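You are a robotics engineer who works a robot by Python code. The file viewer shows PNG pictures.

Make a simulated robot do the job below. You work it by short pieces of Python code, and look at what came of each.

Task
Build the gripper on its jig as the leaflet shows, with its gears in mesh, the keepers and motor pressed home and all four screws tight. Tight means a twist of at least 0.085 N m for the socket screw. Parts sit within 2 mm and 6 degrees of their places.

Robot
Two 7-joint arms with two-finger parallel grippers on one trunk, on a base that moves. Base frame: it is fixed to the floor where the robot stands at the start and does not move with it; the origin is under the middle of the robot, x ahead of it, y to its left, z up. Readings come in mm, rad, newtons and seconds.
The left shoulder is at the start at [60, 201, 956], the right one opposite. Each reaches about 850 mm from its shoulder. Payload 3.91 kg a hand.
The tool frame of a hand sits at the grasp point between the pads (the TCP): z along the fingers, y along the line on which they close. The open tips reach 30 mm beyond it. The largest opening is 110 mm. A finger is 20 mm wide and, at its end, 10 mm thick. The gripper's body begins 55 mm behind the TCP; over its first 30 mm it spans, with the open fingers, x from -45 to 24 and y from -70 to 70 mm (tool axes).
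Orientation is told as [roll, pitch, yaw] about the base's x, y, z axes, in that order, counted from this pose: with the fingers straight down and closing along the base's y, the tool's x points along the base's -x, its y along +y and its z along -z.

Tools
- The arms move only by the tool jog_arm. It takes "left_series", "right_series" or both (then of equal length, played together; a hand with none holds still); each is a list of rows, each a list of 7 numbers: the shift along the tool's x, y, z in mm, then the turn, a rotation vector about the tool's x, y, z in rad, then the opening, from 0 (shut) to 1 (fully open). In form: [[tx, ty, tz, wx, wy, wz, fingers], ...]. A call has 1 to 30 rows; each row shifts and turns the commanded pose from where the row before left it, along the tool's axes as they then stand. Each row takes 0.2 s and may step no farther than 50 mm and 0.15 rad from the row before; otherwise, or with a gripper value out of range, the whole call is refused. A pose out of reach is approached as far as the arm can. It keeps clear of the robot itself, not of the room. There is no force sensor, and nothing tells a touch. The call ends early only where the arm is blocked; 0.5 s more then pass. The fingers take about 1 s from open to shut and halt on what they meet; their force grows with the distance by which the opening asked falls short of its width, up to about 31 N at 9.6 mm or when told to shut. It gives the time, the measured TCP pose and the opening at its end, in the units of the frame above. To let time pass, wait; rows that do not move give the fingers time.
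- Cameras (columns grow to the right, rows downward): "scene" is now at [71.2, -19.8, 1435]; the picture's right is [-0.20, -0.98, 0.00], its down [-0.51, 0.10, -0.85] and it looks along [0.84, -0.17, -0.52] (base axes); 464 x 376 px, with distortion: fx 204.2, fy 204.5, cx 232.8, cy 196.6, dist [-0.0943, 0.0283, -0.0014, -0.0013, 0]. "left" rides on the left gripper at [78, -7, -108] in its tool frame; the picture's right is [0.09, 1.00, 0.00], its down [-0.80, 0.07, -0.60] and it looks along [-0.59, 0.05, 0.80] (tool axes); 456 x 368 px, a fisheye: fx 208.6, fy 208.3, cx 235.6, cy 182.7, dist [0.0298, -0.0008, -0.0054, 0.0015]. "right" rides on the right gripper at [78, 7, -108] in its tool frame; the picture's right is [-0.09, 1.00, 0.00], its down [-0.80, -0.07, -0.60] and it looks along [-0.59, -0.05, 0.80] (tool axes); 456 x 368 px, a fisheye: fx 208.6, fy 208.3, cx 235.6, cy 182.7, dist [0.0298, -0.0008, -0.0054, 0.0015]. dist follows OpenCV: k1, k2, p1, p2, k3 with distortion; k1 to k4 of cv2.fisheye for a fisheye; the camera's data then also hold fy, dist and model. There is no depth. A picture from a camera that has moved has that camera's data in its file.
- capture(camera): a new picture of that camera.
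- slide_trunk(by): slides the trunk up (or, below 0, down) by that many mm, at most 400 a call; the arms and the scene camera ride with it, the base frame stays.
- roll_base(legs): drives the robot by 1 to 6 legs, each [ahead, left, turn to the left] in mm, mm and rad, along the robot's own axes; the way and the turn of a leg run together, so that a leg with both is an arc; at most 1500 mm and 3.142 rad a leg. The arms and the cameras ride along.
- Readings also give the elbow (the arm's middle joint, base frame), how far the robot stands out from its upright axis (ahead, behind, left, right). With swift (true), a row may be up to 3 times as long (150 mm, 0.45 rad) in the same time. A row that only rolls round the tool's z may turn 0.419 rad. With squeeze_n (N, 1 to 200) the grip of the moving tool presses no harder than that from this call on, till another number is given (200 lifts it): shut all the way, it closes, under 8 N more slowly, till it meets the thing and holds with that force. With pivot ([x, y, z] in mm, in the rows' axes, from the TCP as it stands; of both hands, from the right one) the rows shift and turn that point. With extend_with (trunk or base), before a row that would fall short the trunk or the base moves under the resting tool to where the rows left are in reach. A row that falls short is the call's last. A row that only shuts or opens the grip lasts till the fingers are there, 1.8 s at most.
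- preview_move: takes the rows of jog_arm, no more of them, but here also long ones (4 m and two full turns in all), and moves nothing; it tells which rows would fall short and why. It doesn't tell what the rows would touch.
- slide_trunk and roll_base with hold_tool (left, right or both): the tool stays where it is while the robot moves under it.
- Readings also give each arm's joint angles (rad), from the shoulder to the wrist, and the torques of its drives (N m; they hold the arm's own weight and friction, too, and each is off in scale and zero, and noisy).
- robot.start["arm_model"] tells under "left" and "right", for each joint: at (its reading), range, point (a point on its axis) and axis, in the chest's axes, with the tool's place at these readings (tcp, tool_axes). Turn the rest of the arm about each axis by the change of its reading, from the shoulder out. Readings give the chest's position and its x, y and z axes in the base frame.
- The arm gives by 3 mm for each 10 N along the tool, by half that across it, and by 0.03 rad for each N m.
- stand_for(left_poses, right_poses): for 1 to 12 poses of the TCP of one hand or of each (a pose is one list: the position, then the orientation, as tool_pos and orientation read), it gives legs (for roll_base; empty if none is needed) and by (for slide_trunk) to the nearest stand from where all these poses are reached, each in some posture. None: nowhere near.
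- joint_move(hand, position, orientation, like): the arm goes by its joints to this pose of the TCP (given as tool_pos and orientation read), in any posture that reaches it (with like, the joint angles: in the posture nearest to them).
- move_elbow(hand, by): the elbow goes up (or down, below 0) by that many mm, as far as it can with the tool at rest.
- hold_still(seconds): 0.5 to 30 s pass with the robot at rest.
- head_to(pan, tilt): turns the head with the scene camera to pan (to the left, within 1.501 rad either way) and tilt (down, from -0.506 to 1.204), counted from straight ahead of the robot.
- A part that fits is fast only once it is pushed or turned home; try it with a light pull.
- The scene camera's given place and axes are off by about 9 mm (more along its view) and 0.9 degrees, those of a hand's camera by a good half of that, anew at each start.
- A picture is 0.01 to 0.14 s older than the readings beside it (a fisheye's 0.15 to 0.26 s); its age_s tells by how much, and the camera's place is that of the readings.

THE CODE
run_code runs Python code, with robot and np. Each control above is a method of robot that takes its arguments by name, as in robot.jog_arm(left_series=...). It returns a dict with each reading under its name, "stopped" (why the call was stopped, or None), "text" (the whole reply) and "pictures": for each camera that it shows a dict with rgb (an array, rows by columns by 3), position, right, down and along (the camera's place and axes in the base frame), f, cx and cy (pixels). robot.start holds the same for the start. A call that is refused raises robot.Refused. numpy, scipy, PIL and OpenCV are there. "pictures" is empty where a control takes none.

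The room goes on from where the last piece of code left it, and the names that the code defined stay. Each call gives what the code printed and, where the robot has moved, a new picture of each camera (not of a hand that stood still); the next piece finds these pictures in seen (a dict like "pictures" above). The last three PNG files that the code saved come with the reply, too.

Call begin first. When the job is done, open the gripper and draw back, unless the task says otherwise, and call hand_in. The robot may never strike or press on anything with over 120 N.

Request:
begin()

```text
The code runs in /workdir/runs/start0.
time_s: 0.0
left_tool_pos: [474.9, 218.5, 1052.7]
left_orientation: [0.0, 0.001, 0.001]
left_width: 110.1
left_joint angles: [-0.202, 0.34, 0.005, 1.323, -0.344, 1.553, 0.227]
left_joint torques: [-4.3, -10.49, 2.15, -5.82, 0.13, 0.17, -0.03]
left_elbow: [169.6, 288.3, 1262.7]
right_tool_pos: [414.3, -165.2, 1055.3]
right_orientation: [0.0, 0.001, 0.0]
right_width: 110.2
right_joint angles: [-0.29, 0.213, 0.105, 1.539, -0.346, 1.532, 0.431]
right_joint torques: [-1.88, -5.08, 2.61, -5.47, -0.03, 0.05, 0.0]
right_elbow: [129.8, -293.5, 1273.0]
trunk travel left (down, up): [-400.0, 190.0]
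robot x, y, heading: [-0.0, -3.6, -0.002]
stands out: [521.0, 287.0, 358.0, 369.0]
chest position: [1.3, -0.6, 956.1]
chest axes: [[1.0, 0.0, -0.0017], [0.0, 1.0, -0.0001], [0.0017, 0.0001, 1.0]]
head pan, tilt: [-0.199, 0.548]
at 0 s; pictures: scene, right, left
```

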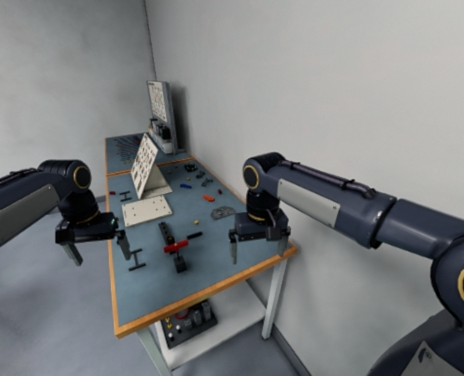

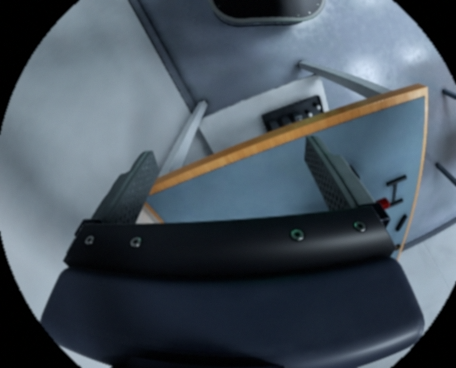

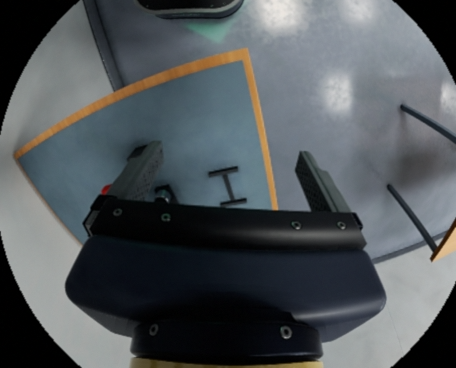

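```python
import cv2, json
from PIL import Image
print(robot.start.keys())
for k,v in robot.start['pictures'].items():
    print(k,{a:(b if a!='rgb' else b.shape) for a,b in v.items()})
print(robot.start['arm_model'])
print(robot.start['text'])
def up(img,name,s=3,box=None):
    if box is not None:
        img=img[box[1]:box[3],box[0]:box[2]]
    Image.fromarray(cv2.resize(img,None,fx=s,fy=s,interpolation=cv2.INTER_CUBIC)).save(name)
up(robot.start['pictures']['scene']['rgb'],'a.png',5,(80,70,320,340))
```

```text
dict_keys(['stopped', 'text', 'time_s', 'left_tool_pos', 'left_orientation', 'left_width', 'left_joint angles', 'left_joint torques', 'left_elbow', 'right_tool_pos', 'right_orientation', 'right_width', 'right_joint angles', 'right_joint torques', 'right_elbow', 'trunk travel left (down, up)', 'robot x, y, heading', 'stands out', 'chest position', 'chest axes', 'head pan, tilt', 'pictures', 'arm_model'])
scene {'position': array([  71.2,  -19.8, 1435. ]), 'right': array([-1.969e-01, -9.804e-01,  4.000e-04]), 'down': array([-0.5123,  0.1025, -0.8527]), 'along': array([ 0.8359, -0.1681, -0.5224]), 'f': 204.2, 'cx': 232.8, 'cy': 196.6, 'fy': 204.5, 'dist': array([-0.0943,  0.0283, -0.0014, -0.0013,  0.    ]), 'model': 'radial', 'age_s': 0.051, 'rgb': (376, 464, 3)}
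right {'position': array([ 336.4, -158.5, 1163.7]), 'right': array([8.840e-02, 9.961e-01, 4.000e-04]), 'down': array([ 0.8015, -0.0713,  0.5937]), 'along': array([ 0.5914, -0.0522, -0.8047]), 'f': 208.6, 'cx': 235.6, 'cy': 182.7, 'fy': 208.3, 'dist': array([ 0.0298, -0.0008, -0.0054,  0.0015]), 'model': 'fisheye', 'age_s': 0.181, 'rgb': (368, 456, 3)}
left {'position': array([ 399.2,  211.4, 1160.7]), 'right': array([-8.780e-02,  9.961e-01, -2.000e-04]), 'down': array([0.8016, 0.0709, 0.5937]), 'along': array([ 0.5914,  0.0519, -0.8047]), 'f': 208.6, 'cx': 235.6, 'cy': 182.7, 'fy': 208.3, 'dist': array([ 0.0298, -0.0008, -0.0054,  0.0015]), 'model': 'fisheye', 'age_s': 0.208, 'rgb': (368, 456, 3)}
{'left': {'at': [-0.20316, 0.33964, 0.00506, 1.32366, -0.34418, 1.55387, 0.22689], 'range': [[-2.25147, 2.25147], [-1.46608, 2.05949], [-2.56563, 2.56563], [0.03491, 2.6529], [-2.86234, 2.86234], [-2.00713, 2.00713], [-3.00197, 3.00197]], 'point': [[58.7, 146.2, -150.9], [58.4, 201.3, 0.3], [91.3, 227.7, 92.5], [168.2, 289.3, 307.7], [265.4, 266.8, 306.2], [472.2, 219.1, 303.1], [472.3, 219.1, 233.1]], 'axis': [[-0.0016, 0.3428, 0.9394], [0.2023, 0.9201, -0.3355], [-0.3248, -0.2601, -0.9093], [0.207, 0.9186, -0.3367], [-0.9743, 0.2249, 0.0146], [0.225, 0.9744, 0.0006], [-0.0024, -0.0001, 1.0]], 'slides': [False, False, False, False, False, False, False], 'tcp': [472.6, 219.1, 98.1], 'tool_axes': [[-1.0, 0.0, -0.0024], [0.0, 1.0, 0.0001], [0.0024, 0.0001, -1.0]]}, 'right': {'at': [-0.28885, 0.21363, 0.10542, 1.53851, -0.34505, 1.53188, 0.43127], 'range': [[-2.25147, 2.25147], [-1.46608, 2.05949], [-2.56563, 2.56563], [0.03491, 2.6529], [-2.86234, 2.86234], [-2.00713, 2.00713], [-3.00197, 3.00197]], 'point': [[58.7, -146.3, -150.9], [58.4, -201.5, 0.3], [78.9, -229.7, 95.5], [126.6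, -295.6, 317.7], [217.2, -253.9, 314.1], [409.8, -165.2, 306.3], [410.0, -165.2, 236.3]], 'axis': [[0.0016, 0.343, -0.9394], [-0.2854, 0.9004, 0.3283], [0.2016, -0.2784, 0.9391], [-0.3824, 0.8603, 0.3372], [0.9078, 0.4179, -0.0367], [-0.4182, 0.9084, -0.0008], [0.0023, 0.0002, -1.0]], 'slides': [False, False, False, False, False, False, False], 'tcp': [410.3, -165.2, 101.3], 'tool_axes': [[-1.0, -0.0001, -0.0023], [-0.0001, 1.0, 0.0002], [0.0023, 0.0002, -1.0]]}}
time_s: 0.0
left_tool_pos: [474.9, 218.5, 1052.7]
left_orientation: [0.0, 0.001, 0.001]
left_width: 110.1
left_joint angles: [-0.202, 0.34, 0.005, 1.323, -0.344, 1.553, 0.227]
left_joint torques: [-4.3, -10.49, 2.15, -5.82, 0.13, 0.17, -0.03]
left_elbow: [169.6, 288.3, 1262.7]
right_tool_pos: [414.3, -165.2, 1055.3]
right_orientation: [0.0, 0.001, 0.0]
right_width: 110.2
right_joint angles: [-0.29, 0.213, 0.105, 1.539, -0.346, 1.532, 0.431]
right_joint torques: [-1.88, -5.08, 2.61, -5.47, -0.03, 0.05, 0.0]
right_elbow: [129.8, -293.5, 1273.0]
trunk travel left (down, up): [-400.0, 190.0]
robot x, y, heading: [-0.0, -3.6, -0.002]
stands out: [521.0, 287.0, 358.0, 369.0]
chest position: [1.3, -0.6, 956.1]
chest axes: [[1.0, 0.0, -0.0017], [0.0, 1.0, -0.0001], [0.0017, 0.0001, 1.0]]
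head pan, tilt: [-0.199, 0.548]
at 0 s; pictures: a.png
```

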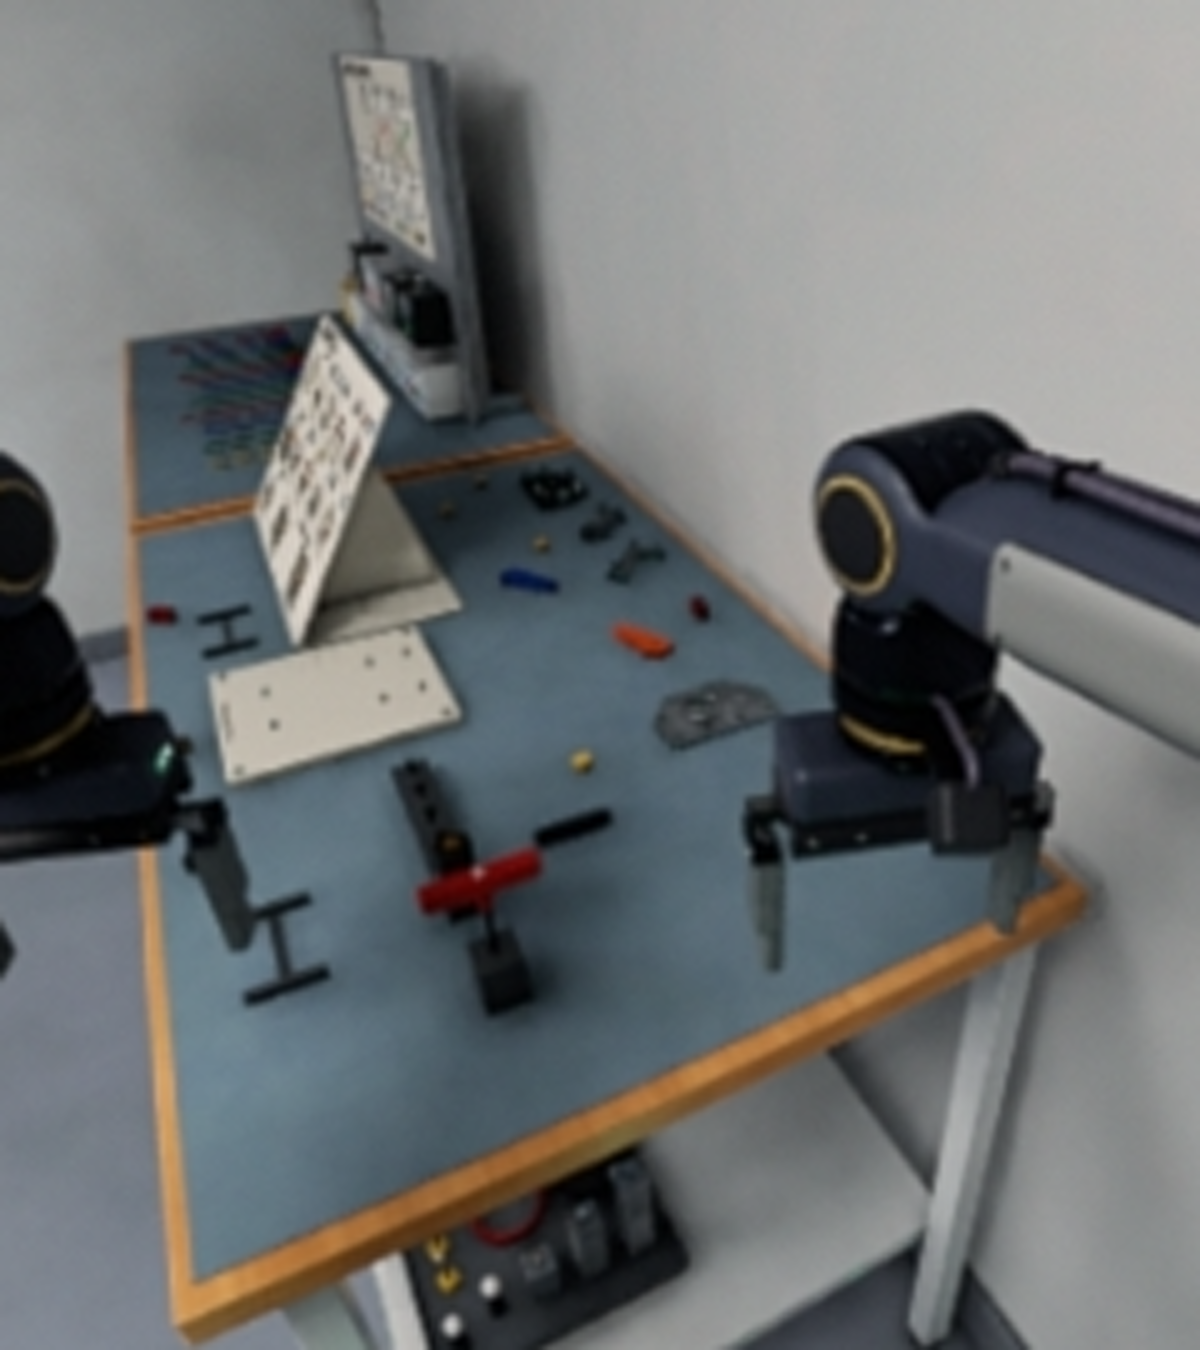

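```python
from scipy.spatial.transform import Rotation as Rot
np.set_printoptions(precision=3,suppress=True,linewidth=160)
def Kmat(c): return np.array([[c['f'],0,c['cx']],[0,c['fy'],c['cy']],[0,0,1.]])
def Rc(c): return np.array([c['right'],c['down'],c['along']]).T
def ray(c,uv):
    uv=np.array(uv,float).reshape(-1,1,2)
    if c['model']=='fisheye':
        x=(uv[:,0,0]-c['cx'])/c['f'];y=(uv[:,0,1]-c['cy'])/c['fy']
        td=np.hypot(x,y)+1e-12;th=td.copy();k=c['dist']
        for i in range(20):
            th=th-(th*(1+k[0]*th**2+k[1]*th**4+k[2]*th**6+k[3]*th**8)-td)/(1+3*k[0]*th**2+5*k[1]*th**4+7*k[2]*th**6+9*k[3]*th**8)
        d=np.stack([x/td*np.sin(th),y/td*np.sin(th),np.cos(th)],1)
    else:
        n=cv2.undistortPointsIter(uv,Kmat(c),np.array(c['dist']),None,None,(3,100,1e-9))[:,0]
        d=np.c_[n,np.ones(len(n))];d/=np.linalg.norm(d,axis=1)[:,None]
    return d@Rc(c).T
def proj(c,P):
    P=np.array(P,float).reshape(-1,3);q=(P-c['position'])@Rc(c)
    k=c['dist']
    if c['model']=='fisheye':
        r=np.hypot(q[:,0],q[:,1])+1e-12;th=np.arctan2(r,q[:,2])
        td=th*(1+k[0]*th**2+k[1]*th**4+k[2]*th**6+k[3]*th**8)
        return np.stack([c['cx']+c['f']*td*q[:,0]/r,c['cy']+c['fy']*td*q[:,1]/r],1)
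    x=q[:,0]/q[:,2];y=q[:,1]/q[:,2];r2=x*x+y*y;g=1+k[0]*r2+k[1]*r2**2+k[4]*r2**3
    xd=x*g+2*k[2]*x*y+k[3]*(r2+2*x*x);yd=y*g+k[2]*(r2+2*y*y)+2*k[3]*x*y
    return np.stack([c['cx']+c['f']*xd,c['cy']+c['fy']*yd],1)
def onz(c,uv,z):
    d=ray(c,uv);t=(z-c['position'][2])/d[:,2];return c['position']+d*t[:,None]
def tri(obs):
    A=np.zeros((3,3));b=np.zeros(3)
    for c,uv in obs:
        d=ray(c,uv)[0];M=np.eye(3)-np.outer(d,d);A+=M;b+=M@c['position']
    p=np.linalg.solve(A,b)
    return p,[np.round(proj(c,p)[0]-uv,1) for c,uv in obs]
S=robot.start['pictures']
print(tri([(S['scene'],(116,334)),(S['left'],(247,49)),(S['right'],(427,86))]))
print(tri([(S['scene'],(297,248)),(S['left'],(14,156))]))
ims=[]
for pan in (1.3,0.55):
    robot.head_to(pan=pan,tilt=0.55)
    c=robot.capture(camera='scene')['pictures']['scene'];ims.append(c)
up(np.hstack([i['rgb'] for i in ims]),'a.png',2)
```

```text
(array([387.501, 237.39 , 822.175]), [array([ 5. , -0.3]), array([ 6.7, -5.9]), array([1.4, 5. ])])
(array([ 610.903, -401.877,  816.031]), [array([-0. , -0.6]), array([ 0.2, -0.8])])
at 4 s; pictures: scene, a.png
```

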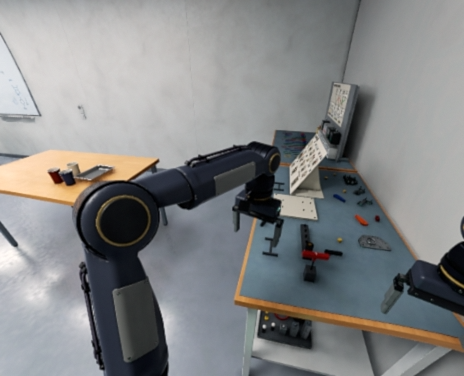

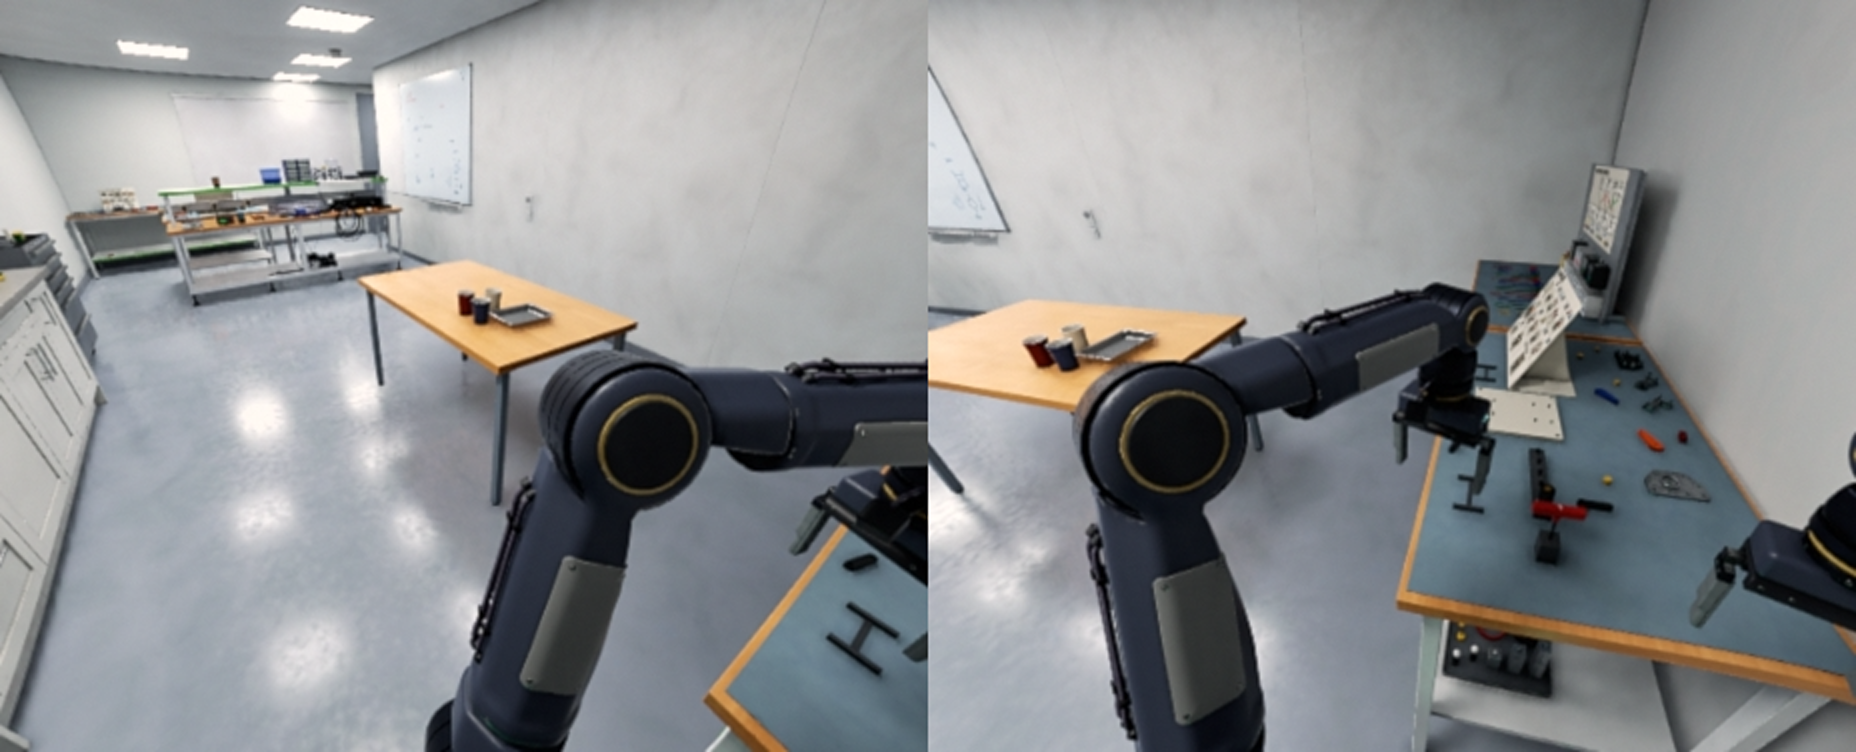

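```python
c=S['scene']
def A(x,y): return (80+x/5,70+y/5)
for n,p in dict(c1=A(180,1315),c2=A(1085,890),c3=A(130,525),c4=A(570,440),far=A(128,342),jig1=A(228,785),jig2=A(462,718),jig3=A(412,628),jig4=A(208,678),leaf1=A(298,645),leaf2=A(252,510),key=A(505,1005),plate=A(715,715),base=A(553,490)).items():
    print(n,onz(c,p,820)[0])
c=ims[0]
for p in [(497,503),(381,384),(0,740),(100,403)]:
    print('floor',onz(c,np.array(p)/2,0)[0])
for p in [(497,367),(637,324),(360,279)]:
    print('tab',onz(c,np.array(p)/2,750)[0])
c=ims[1]
print(onz(c,((1257-928)/2,450/2),0))
```

```text
c1 [392.918 253.001 820.   ]
c2 [ 604.336 -398.17   820.   ]
c3 [1526.781  623.289  820.   ]
c4 [1726.276  -20.301  820.   ]
far [2599.824  968.956  820.   ]
jig1 [884.326 333.78  820.   ]
jig2 [952.735 117.653 820.   ]
jig3 [1146.927  185.058  820.   ]
jig4 [1081.544  400.795  820.   ]
leaf1 [1133.895  313.043  820.   ]
leaf2 [1541.886  453.687  820.   ]
key [582.009  70.405 820.   ]
plate [ 908.263 -137.192  820.   ]
base [1520.014   12.31   820.   ]
floor [ 502.189 1366.569    0.   ]
floor [  84.766 2639.621    0.   ]
floor [-1189.25    860.247     0.   ]
floor [-1832.927  2906.755     0.   ]
tab [ 454.426 1321.125  750.   ]
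tab [1211.602 1548.233  750.   ]
tab [  35.204 2626.129  750.   ]
[[1148.841 1607.794    0.   ]]
at 4 s; pictures: none, as the robot has not moved
```

```python
r=robot.roll_base(legs=[[-185,570,0],[0,0,-1.255]])
print(r['text'])
robot.head_to(pan=1.2,tilt=0.8)
```

```text
time_s: 9.9
left_tool_pos: [172.5, 188.5, 1052.2]
left_orientation: [0.001, 0.002, -1.249]
left_width: 110.1
left_joint angles: [-0.202, 0.34, 0.005, 1.321, -0.344, 1.557, 0.227]
left_joint torques: [-4.13, -11.19, 1.66, -5.36, 0.11, 0.15, 0.01]
left_elbow: [142.2, 501.6, 1261.2]
right_tool_pos: [-211.8, 127.3, 1055.4]
right_orientation: [0.0, 0.002, -1.249]
right_width: 110.2
right_joint angles: [-0.29, 0.213, 0.105, 1.538, -0.344, 1.532, 0.431]
right_joint torques: [-1.89, -4.75, 2.9, -5.29, 0.0, 0.06, 0.02]
right_elbow: [-425.8, 353.2, 1271.7]
trunk travel left (down, up): [-400.0, 190.0]
robot x, y, heading: [-184.5, 572.8, -1.248]
stands out: [521.0, 287.0, 357.0, 369.0]
chest position: [-185.0, 570.5, 956.7]
chest axes: [[0.315, -0.9491, -0.0017], [0.9491, 0.315, 0.0001], [0.0004, -0.0016, 1.0]]
head pan, tilt: [0.55, 0.548]
at 11 s; pictures: scene, right, left
```

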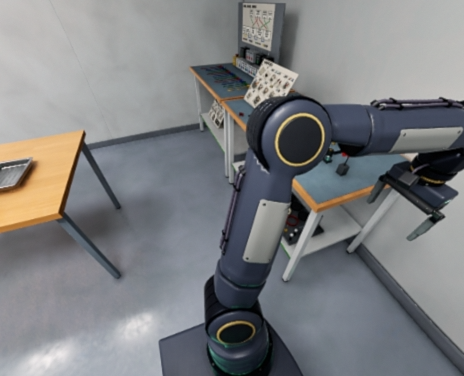

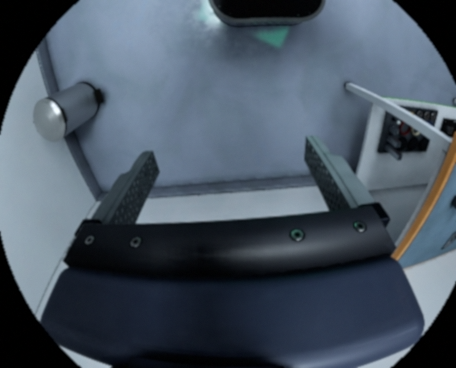

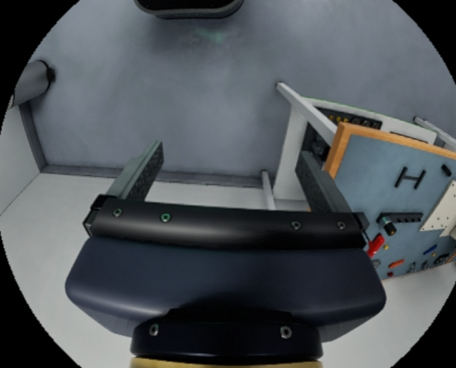

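```python
r=robot.roll_base(legs=[[0,1350,0]])
print(r['text'])
robot.head_to(pan=0,tilt=0.7)
c=robot.capture(camera='scene')['pictures']['scene']
up(c['rgb'],'a.png',3)
```

```text
time_s: 18.1
left_tool_pos: [1457.9, 623.4, 1052.1]
left_orientation: [-0.002, 0.003, -1.244]
left_width: 110.1
left_joint angles: [-0.202, 0.34, 0.005, 1.321, -0.344, 1.557, 0.225]
left_joint torques: [-4.75, -10.59, 1.9, -5.72, 0.01, 0.2, 0.0]
left_elbow: [1427.3, 934.6, 1260.8]
right_tool_pos: [1074.2, 557.8, 1055.9]
right_orientation: [-0.001, 0.003, -1.242]
right_width: 110.2
right_joint angles: [-0.29, 0.215, 0.105, 1.538, -0.346, 1.532, 0.431]
right_joint torques: [-1.69, -5.08, 2.69, -5.19, 0.07, 0.02, -0.01]
right_elbow: [859.9, 785.4, 1272.7]
trunk travel left (down, up): [-400.0, 190.0]
robot x, y, heading: [1098.5, 999.9, -1.245]
stands out: [521.0, 287.0, 357.0, 369.0]
chest position: [1098.4, 1001.8, 955.6]
chest axes: [[0.3227, -0.9465, -0.0016], [0.9465, 0.3227, 0.0001], [0.0004, -0.0016, 1.0]]
head pan, tilt: [1.203, 0.798]
at 20 s; pictures: scene, right, left, a.png
```

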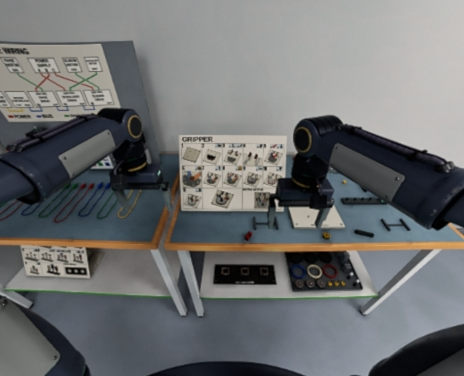

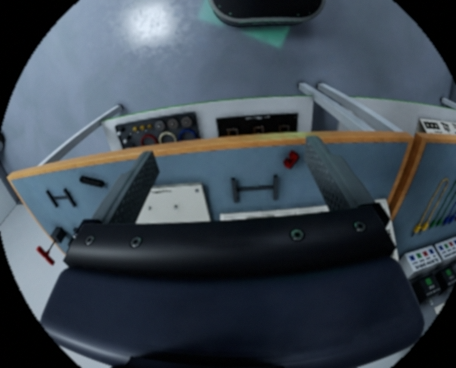

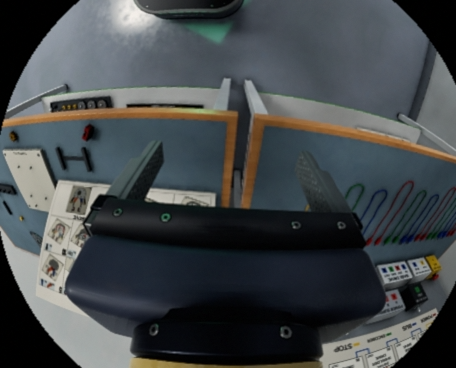

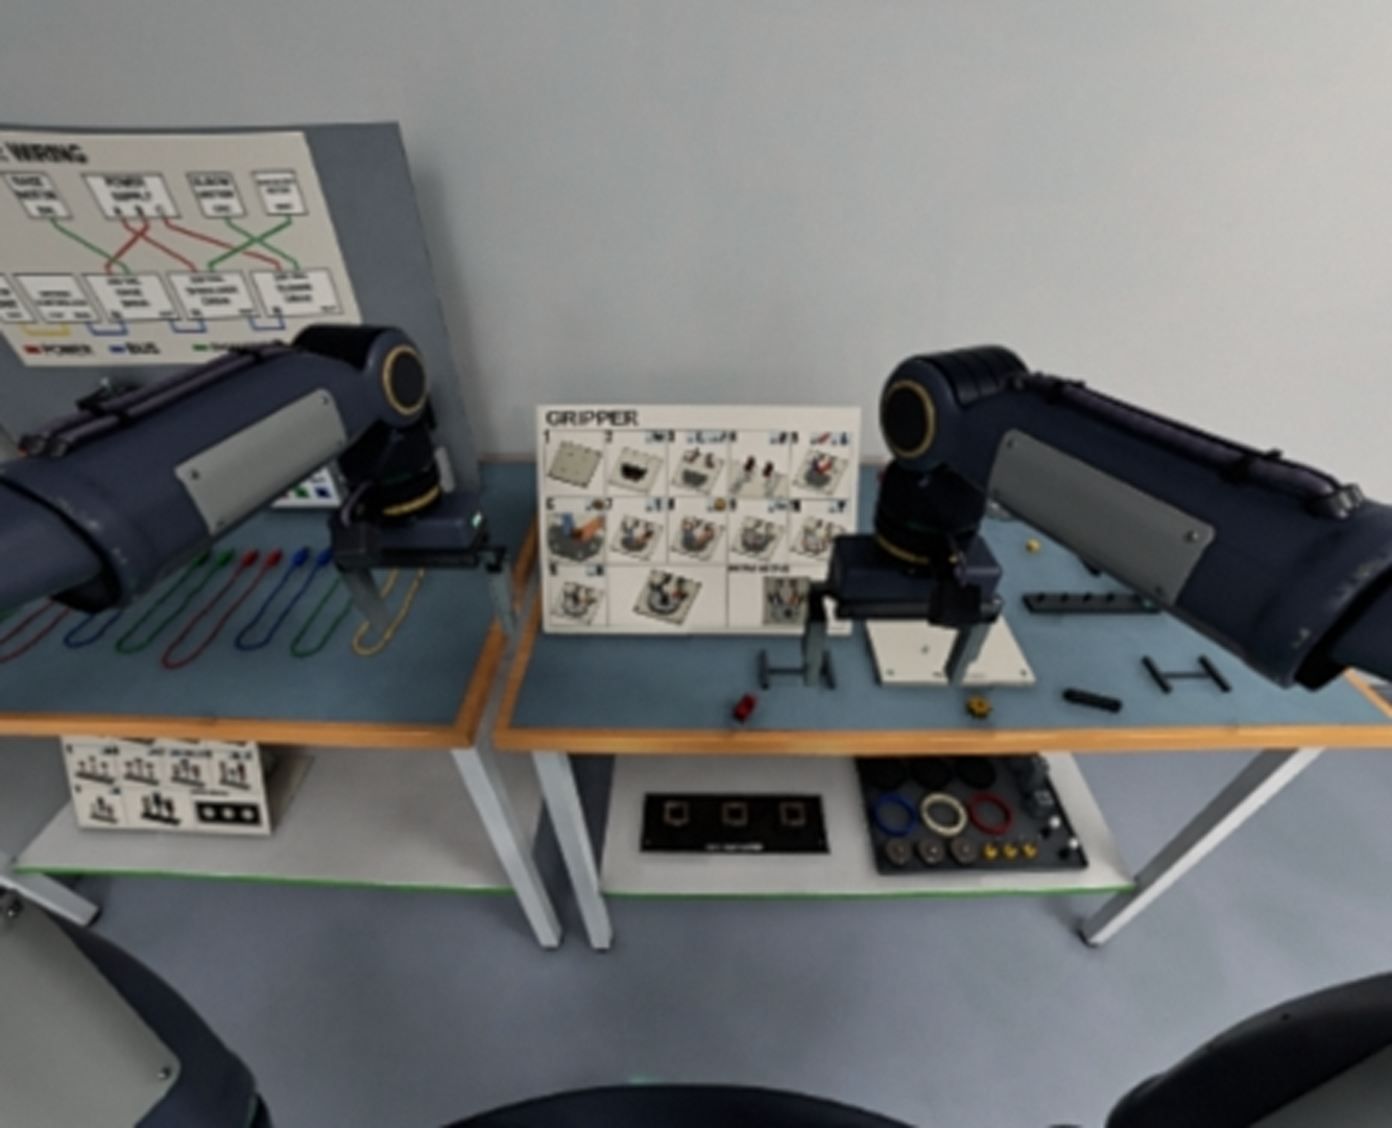

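```python
import time, pickle
cs=c
TH=-1.252
RB=Rot.from_euler('z',TH).as_matrix()
p0=onz(cs,(955/3,731/3),820)[0];print(p0, onz(cs,(500/3,730/3),820)[0],onz(cs,(1380/3,728/3),820)[0])
OB=np.array([p0[0],p0[1],0.])
def toB(p): return (np.array(p,float)-OB)@RB
def toW(p): return np.array(p,float)@RB.T+OB
def camB(c):
    d=dict(c);d['position']=toB(c['position'])
    for k in('right','down','along'): d[k]=RB.T@np.array(c[k])
    return d
R0=np.diag([-1.,1,-1])
def ori2R(o): return RB.T@Rot.from_euler('xyz',o).as_matrix()@R0
def R2ori(R): return Rot.from_matrix(RB@R@R0).as_euler('xyz')
def RR(yaw=0,pitch=0,roll=0):
    # degrees; bench frame; pitch<0 points the fingers ahead
    return Rot.from_euler('xyz',[roll,pitch,yaw],degrees=True).as_matrix()@R0
def ypr(R): return Rot.from_matrix(R@R0).as_euler('xyz',degrees=True)[::-1]
L=robot.hold_still(seconds=0.5)
def pose(h,r=None):
    r=r or L
    return toB(r[h+'_tool_pos']),ori2R(r[h+'_orientation'])
s0=camB(S['scene']);s1=camB(cs)
for n,a,b in [('TL',A(327,314),(537/3,405/3)),('TR',A(392,398),(861/3,407/3)),('BL',A(252,510),(543/3,632/3)),('BR',A(298,645),(851/3,635/3))]:
    print(n,tri([(s0,a),(s1,b)]))
for h in('left','right'): print(pose(h)[0],ypr(pose(h)[1]))
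print(toB(L['chest position']))
r=robot.capture(camera='left');print(r.keys())
```

```text
[966.787 416.774 820.   ] [1490.476  591.215  820.   ] [431.438 245.757 820.   ]
TL (array([ 303.838,  523.853, 1094.373]), [array([ 0. , -0.5]), array([0.2, 0.8])])
TR (array([ 304.475,  102.978, 1094.26 ]), [array([ 0.1, -0.4]), array([0.1, 0.6])])
BL (array([147.182, 524.802, 836.356]), [array([ 0.2, -0.5]), array([0.3, 0.9])])
BR (array([151.362, 103.262, 833.58 ]), [array([ 0.1, -0.2]), array([0.1, 0.3])])
[ -42.257  531.224 1052.1  ] [ 0.458  0.172 -0.115]
[-100.223  146.297 1055.9  ] [ 0.573  0.172 -0.057]
[-514.267  308.438  955.6  ]
dict_keys(['stopped', 'text', 'taken', 'pictures'])
at 20 s; pictures: scene
```

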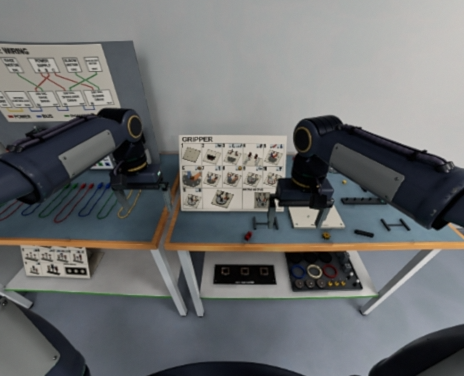

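```python
G={'left':1.0,'right':1.0}
def rows_to(p,R,p2,R2,g,step=40,astep=0.12):
    rv=Rot.from_matrix(R.T@R2).as_rotvec()
    n=max(1,int(np.ceil(np.linalg.norm(p2-p)/step)),int(np.ceil(np.linalg.norm(rv)/astep)))
    rows=[];Rk=R
    for i in range(n):
        rows.append([*map(float,Rk.T@(p2-p)/n),*map(float,rv/n),float(g)])
        Rk=Rk@Rot.from_rotvec(rv/n).as_matrix()
    return rows
def jog(h,rows,**kw):
    global L
    for i in range(0,len(rows),30):
        L=robot.jog_arm(**{h+'_series':rows[i:i+30]},**kw)
        if L['stopped']:
            print('STOPPED',L['stopped']);return False
    return True
def go(h,p2=None,R2=None,g=None,step=40,astep=0.12,via=(),quiet=False,**kw):
    p,R=pose(h)
    if g is not None: G[h]=g
    p2=p if p2 is None else np.array(p2,float);R2=R if R2 is None else R2
    rows=[]
    for (pv,Rv) in list(via)+[(p2,R2)]:
        pv=np.array(pv,float);Rv=R if Rv is None else Rv
        rows+=rows_to(p,R,pv,Rv,G[h],step,astep);p,R=pv,Rv
    ok=jog(h,rows,**kw)
    p,R=pose(h)
    e=p-p2;ea=np.degrees(Rot.from_matrix(R@R2.T).as_rotvec())
    if not quiet or not ok: print(h,'at',p.round(1),'ypr',ypr(R).round(1),'err',e.round(1),ea.round(1),'w',L[h+'_width'])
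    return ok
PICS=[]
def cap(h):
    c=camB(robot.capture(camera=h)['pictures'][h]);c['name']=h;c['id']=len(PICS)
    if h!='scene': c['tool']=pose(h);c['w']=L[h+'_width']
    PICS.append(c);return c
LN=np.array([-0.858,0,0.514]);LU=np.array([0.514,0,0.858]);LO=np.array([149,524,835.]) # bottom-left
def leaf_pose(u,v,d):
    R=RR(0,-59,0)
    cam=LO+np.array([0,-u,0])+LU*v+LN*d
    return cam-R@np.array([78,7,-108]),R
p,R=leaf_pose(300,130,260);print(p)
L=robot.hold_still(seconds=0.5)
go('right',p,R)
c=cap('right');up(c['rgb'][::-1,::-1],'a.png',3)
print(L['text'])
```

```text
[ 125.487  217.    1091.415]
right at [ 123.5  218.7 1090.4] ypr [  0.3 -59.1  -0.4] err [-2.   1.7 -1. ] [-0.2 -0.1 -0. ] w 110.2
time_s: 24.0
left_tool_pos: [1458.2, 623.4, 1052.0]
left_orientation: [-0.002, 0.003, -1.244]
left_width: 110.1
left_joint angles: [-0.202, 0.339, 0.005, 1.323, -0.344, 1.557, 0.227]
left_joint torques: [-4.23, -10.86, 1.91, -5.4, 0.09, 0.16, 0.0]
left_elbow: [1427.3, 934.6, 1260.8]
right_tool_pos: [1213.2, 368.1, 1090.4]
right_orientation: [-0.007, -1.031, -1.246]
right_width: 110.2
right_joint angles: [-0.499, 0.461, -0.098, 1.48, -1.169, 0.564, 1.073]
right_joint torques: [-3.0, -7.5, 2.22, -5.71, -0.51, -0.28, 0.03]
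right_elbow: [936.2, 743.5, 1262.7]
right joints allow a turn about the tool's z of: [3.491, -4.014]
trunk travel left (down, up): [-400.0, 190.0]
robot x, y, heading: [1098.4, 999.9, -1.245]
stands out: [671.0, 287.0, 358.0, 306.0]
chest position: [1098.7, 1001.6, 955.6]
chest axes: [[0.3227, -0.9465, -0.0019], [0.9465, 0.3227, -0.0003], [0.0009, -0.0017, 1.0]]
head pan, tilt: [-0.002, 0.698]
at 24 s; pictures: scene, right, a.png
```

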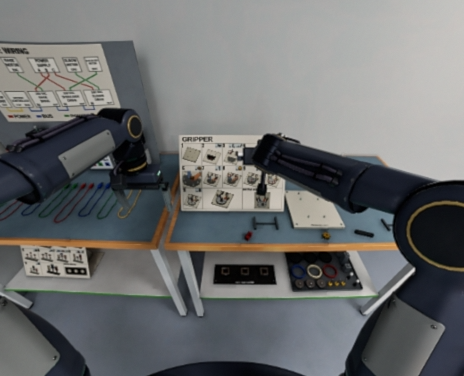

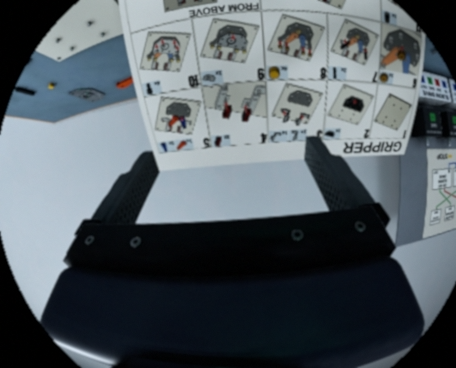

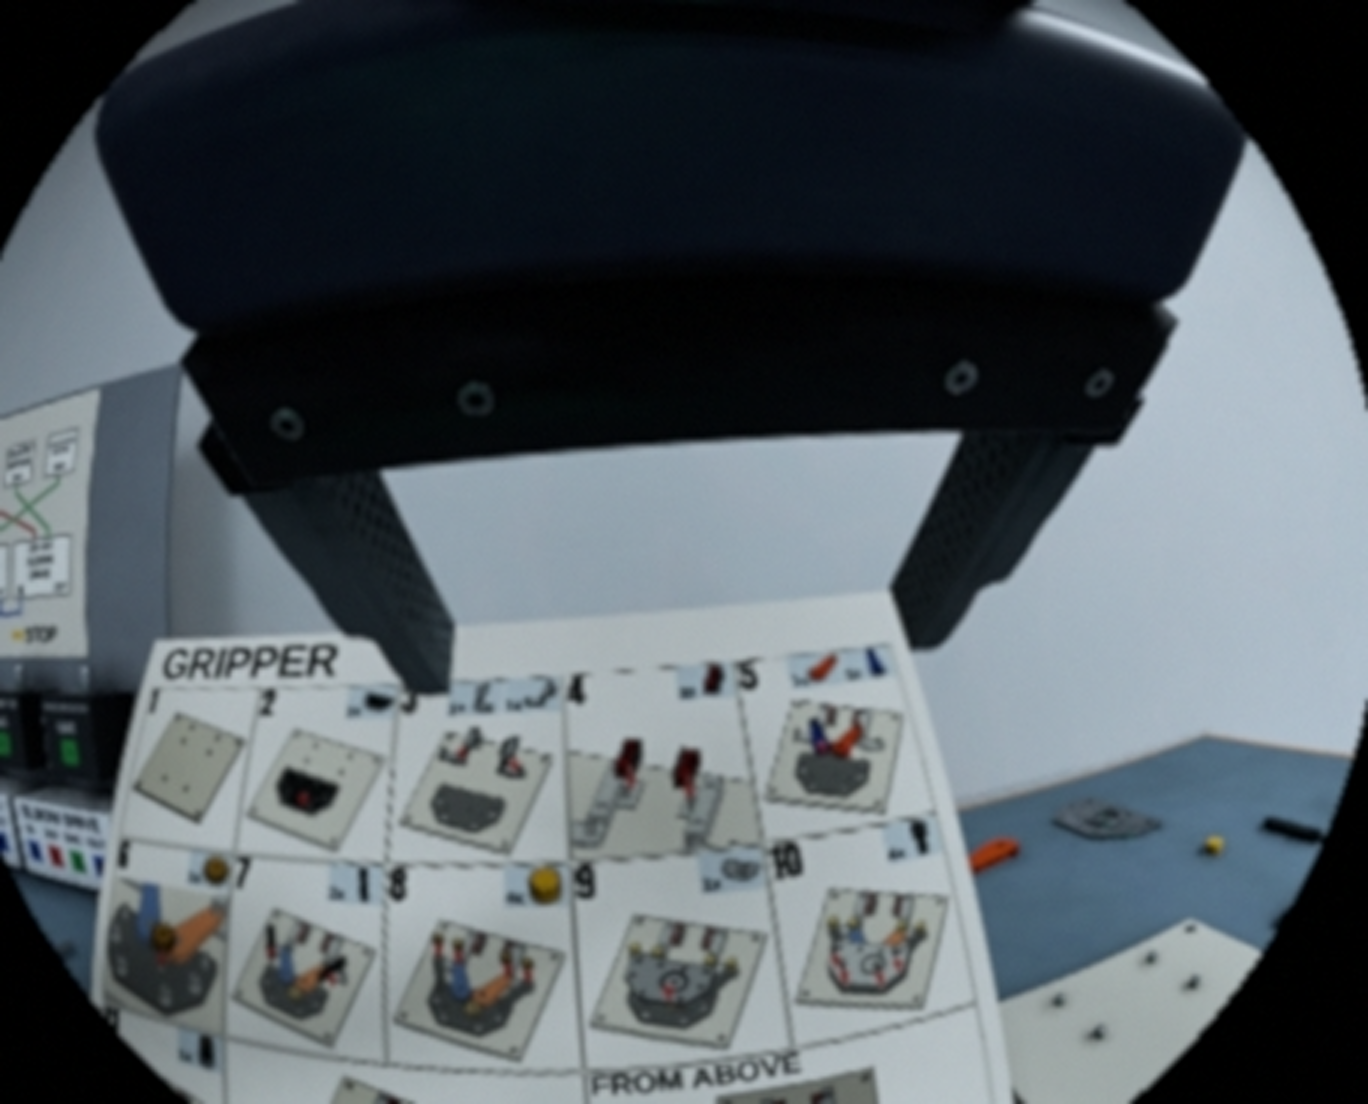

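```python
def rect(c,O,U,V,ur,vr,s):
    # plane patch: right=U, up=V
    us=np.arange(ur[0],ur[1],1/s);vs=np.arange(vr[1],vr[0],-1/s)
    uu,vv=np.meshgrid(us,vs)
    P=np.array(O)+uu[...,None]*np.array(U)+vv[...,None]*np.array(V)
    m=proj(c,P.reshape(-1,3)).reshape(*uu.shape,2).astype(np.float32)
    return cv2.remap(c['rgb'],m[...,0],m[...,1],cv2.INTER_LANCZOS4)
def fl(x,y): return (455-(x-1)/3,367-(y-1)/3)
print(tri([(s0,A(327,314)),(s1,(537/3,405/3)),(c,fl(157,639))]))
print(tri([(s0,A(392,398)),(s1,(861/3,407/3)),(c,fl(892,590))]))
Image.fromarray(rect(c,LO,[0,-1,0],LU,(-10,430),(-10,310),3)).save('a.png')
```

```text
(array([ 308.539,  523.255, 1088.422]), [array([0.9, 0.3]), array([0.9, 1.7]), array([2.9, 5. ])])
(array([ 303.067,   95.859, 1090.703]), [array([0.2, 0.7]), array([1.8, 1.6]), array([6.1, 4.6])])
at 24 s; pictures: a.png
```

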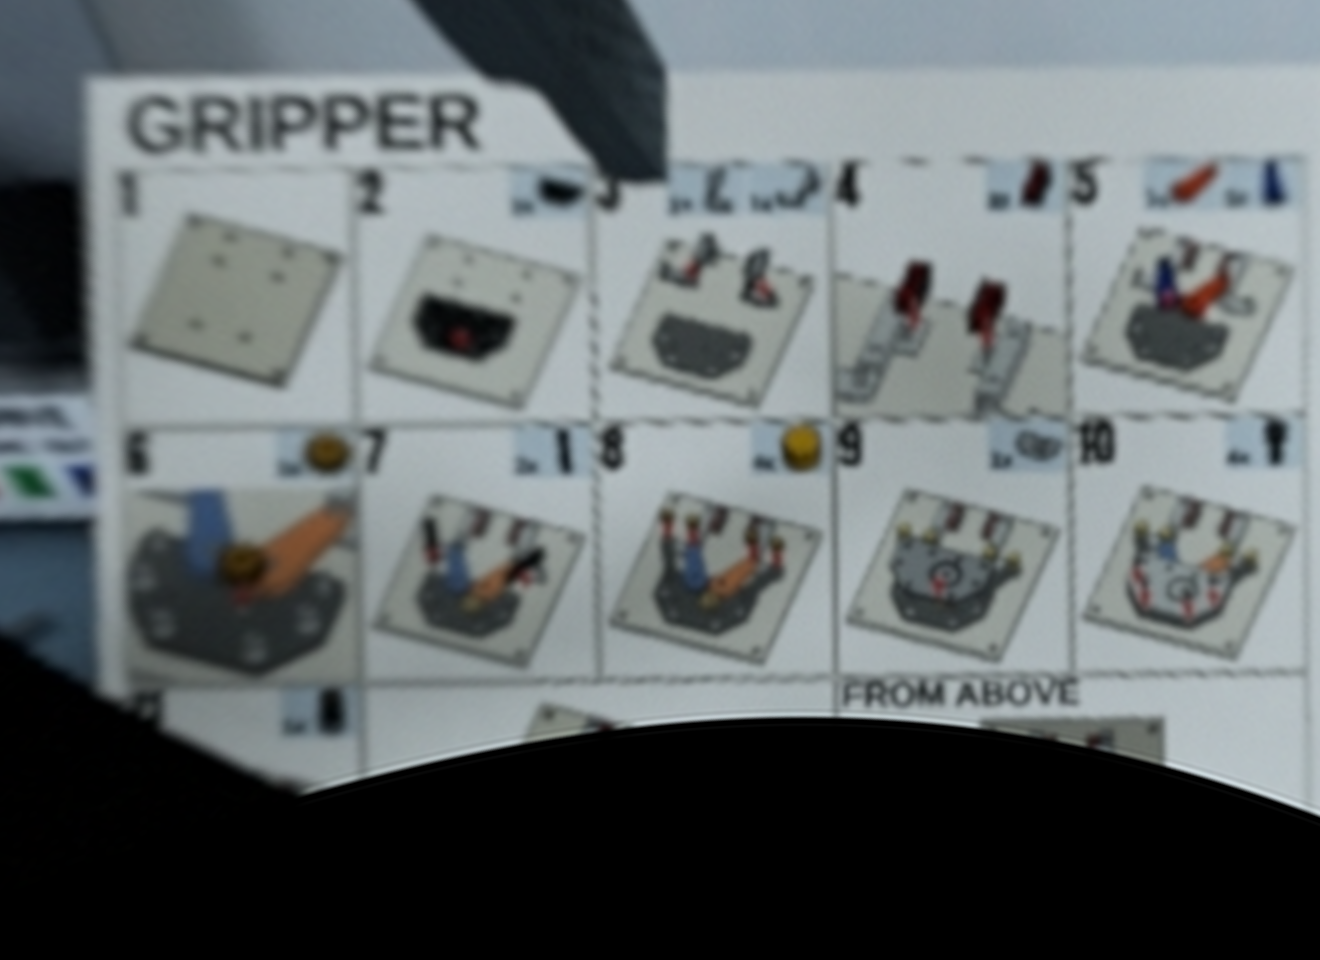

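```python
LO=LO+np.array([0,-18,0])-LU*13
def leafshot(u,v,d=172,s=7,w=45,h=47):
    p,R=leaf_pose(u,v-30,d)
    go('right',p,R,quiet=True)
    c=cap('right')
    return c,rect(c,LO,[0,-1,0],LU,(u-w,u+w),(v-h,v+h),s)
UU=[52,131,210,289,368];VV=[226,140,54]
LEAF={}
for j in (4,3,2,1,0):
    LEAF[0,j]=leafshot(UU[j],VV[0],d=180)
Image.fromarray(np.hstack([LEAF[0,j][1] for j in (0,1,2)])).save('a.png')
Image.fromarray(np.hstack([LEAF[0,j][1] for j in (3,4)])).save('b.png')
print(pose('right'),pose('left')[0])
```

```text
(array([ 221.286,  446.241, 1097.   ]), array([[-0.513, -0.001,  0.858],
       [ 0.007,  1.   ,  0.005],
       [-0.858,  0.008, -0.513]])) [ -41.061  532.935 1051.9  ]
at 32 s; pictures: scene, right, a.png, b.png
```

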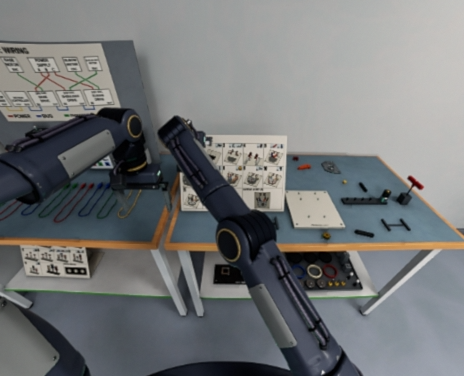

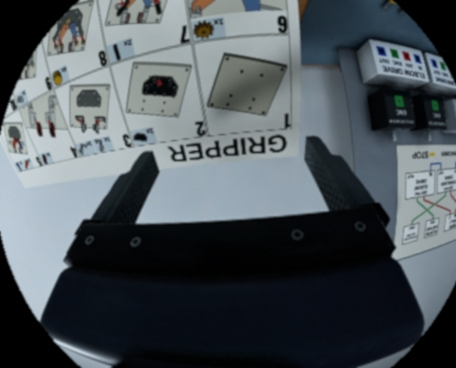

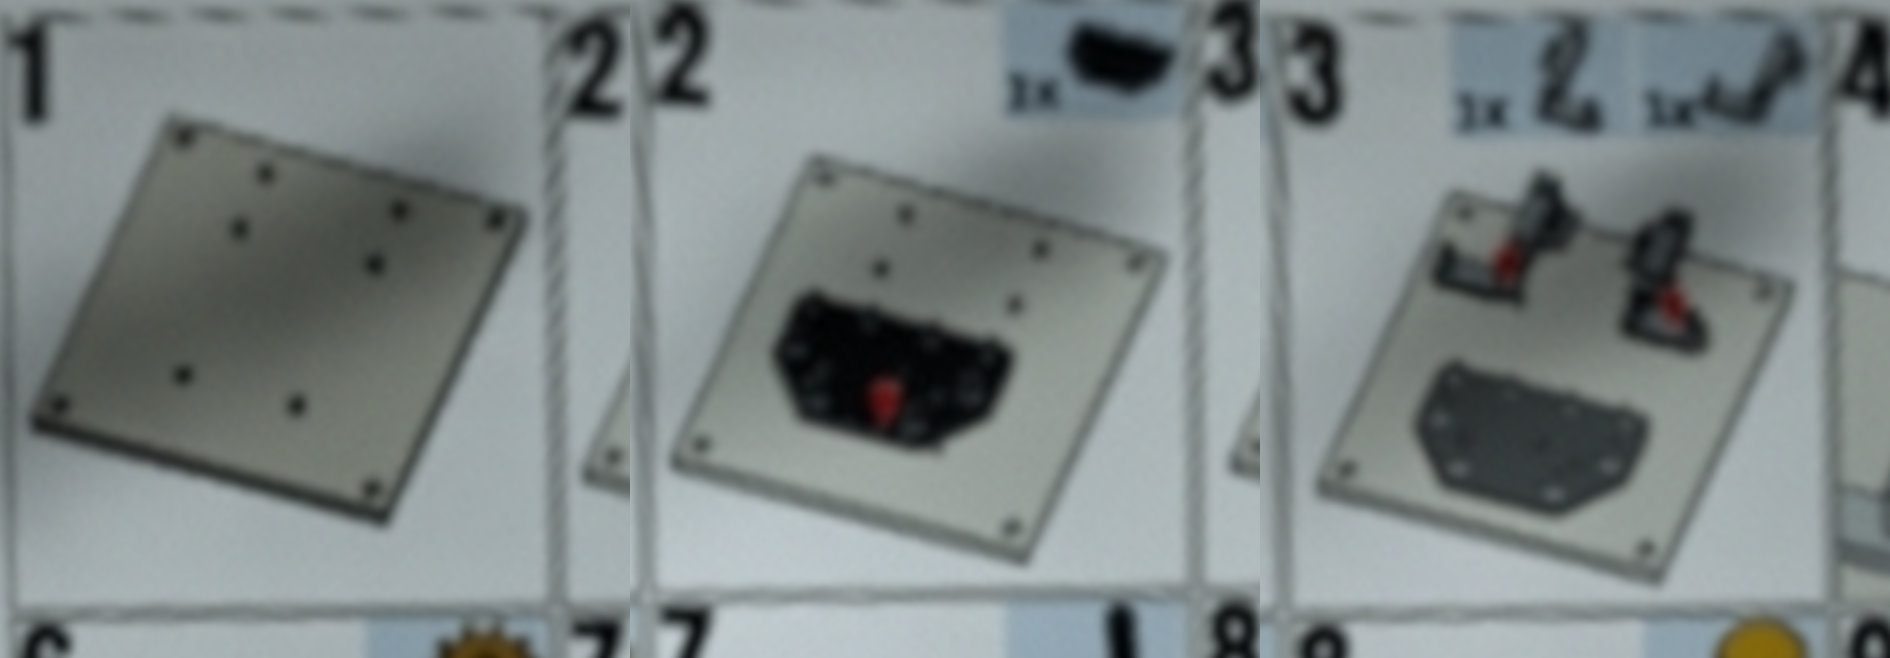

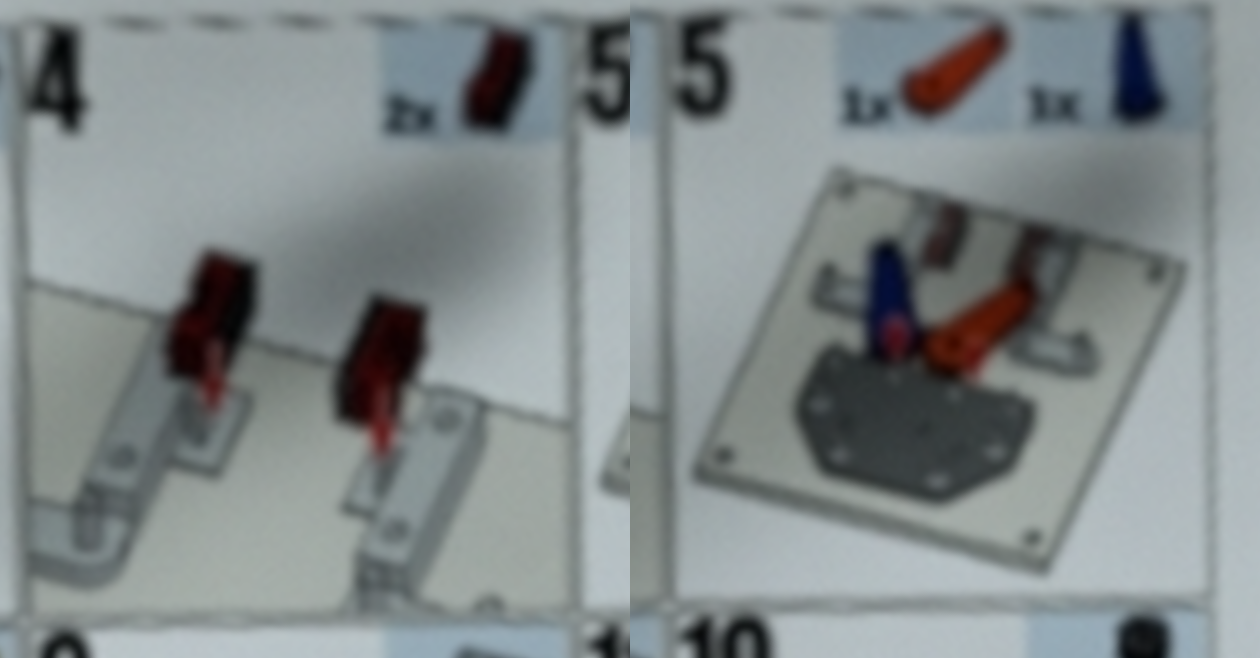

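```python
go('left',[-120,680,1060])
for j in (0,1,2,3,4):
    LEAF[1,j]=leafshot(UU[j],VV[1]+2,d=165)
Image.fromarray(np.hstack([LEAF[1,j][1] for j in (0,1,2)])).save('a.png')
Image.fromarray(np.hstack([LEAF[1,j][1] for j in (3,4)])).save('b.png')
```

```text
left at [-123.9  678.  1062.1] ypr [ 0.5  0.2 -0.1] err [-3.9 -2.   2.1] [ 0.1  0.  -0. ] w 110.1
at 39 s; pictures: scene, right, left, a.png, b.png
```

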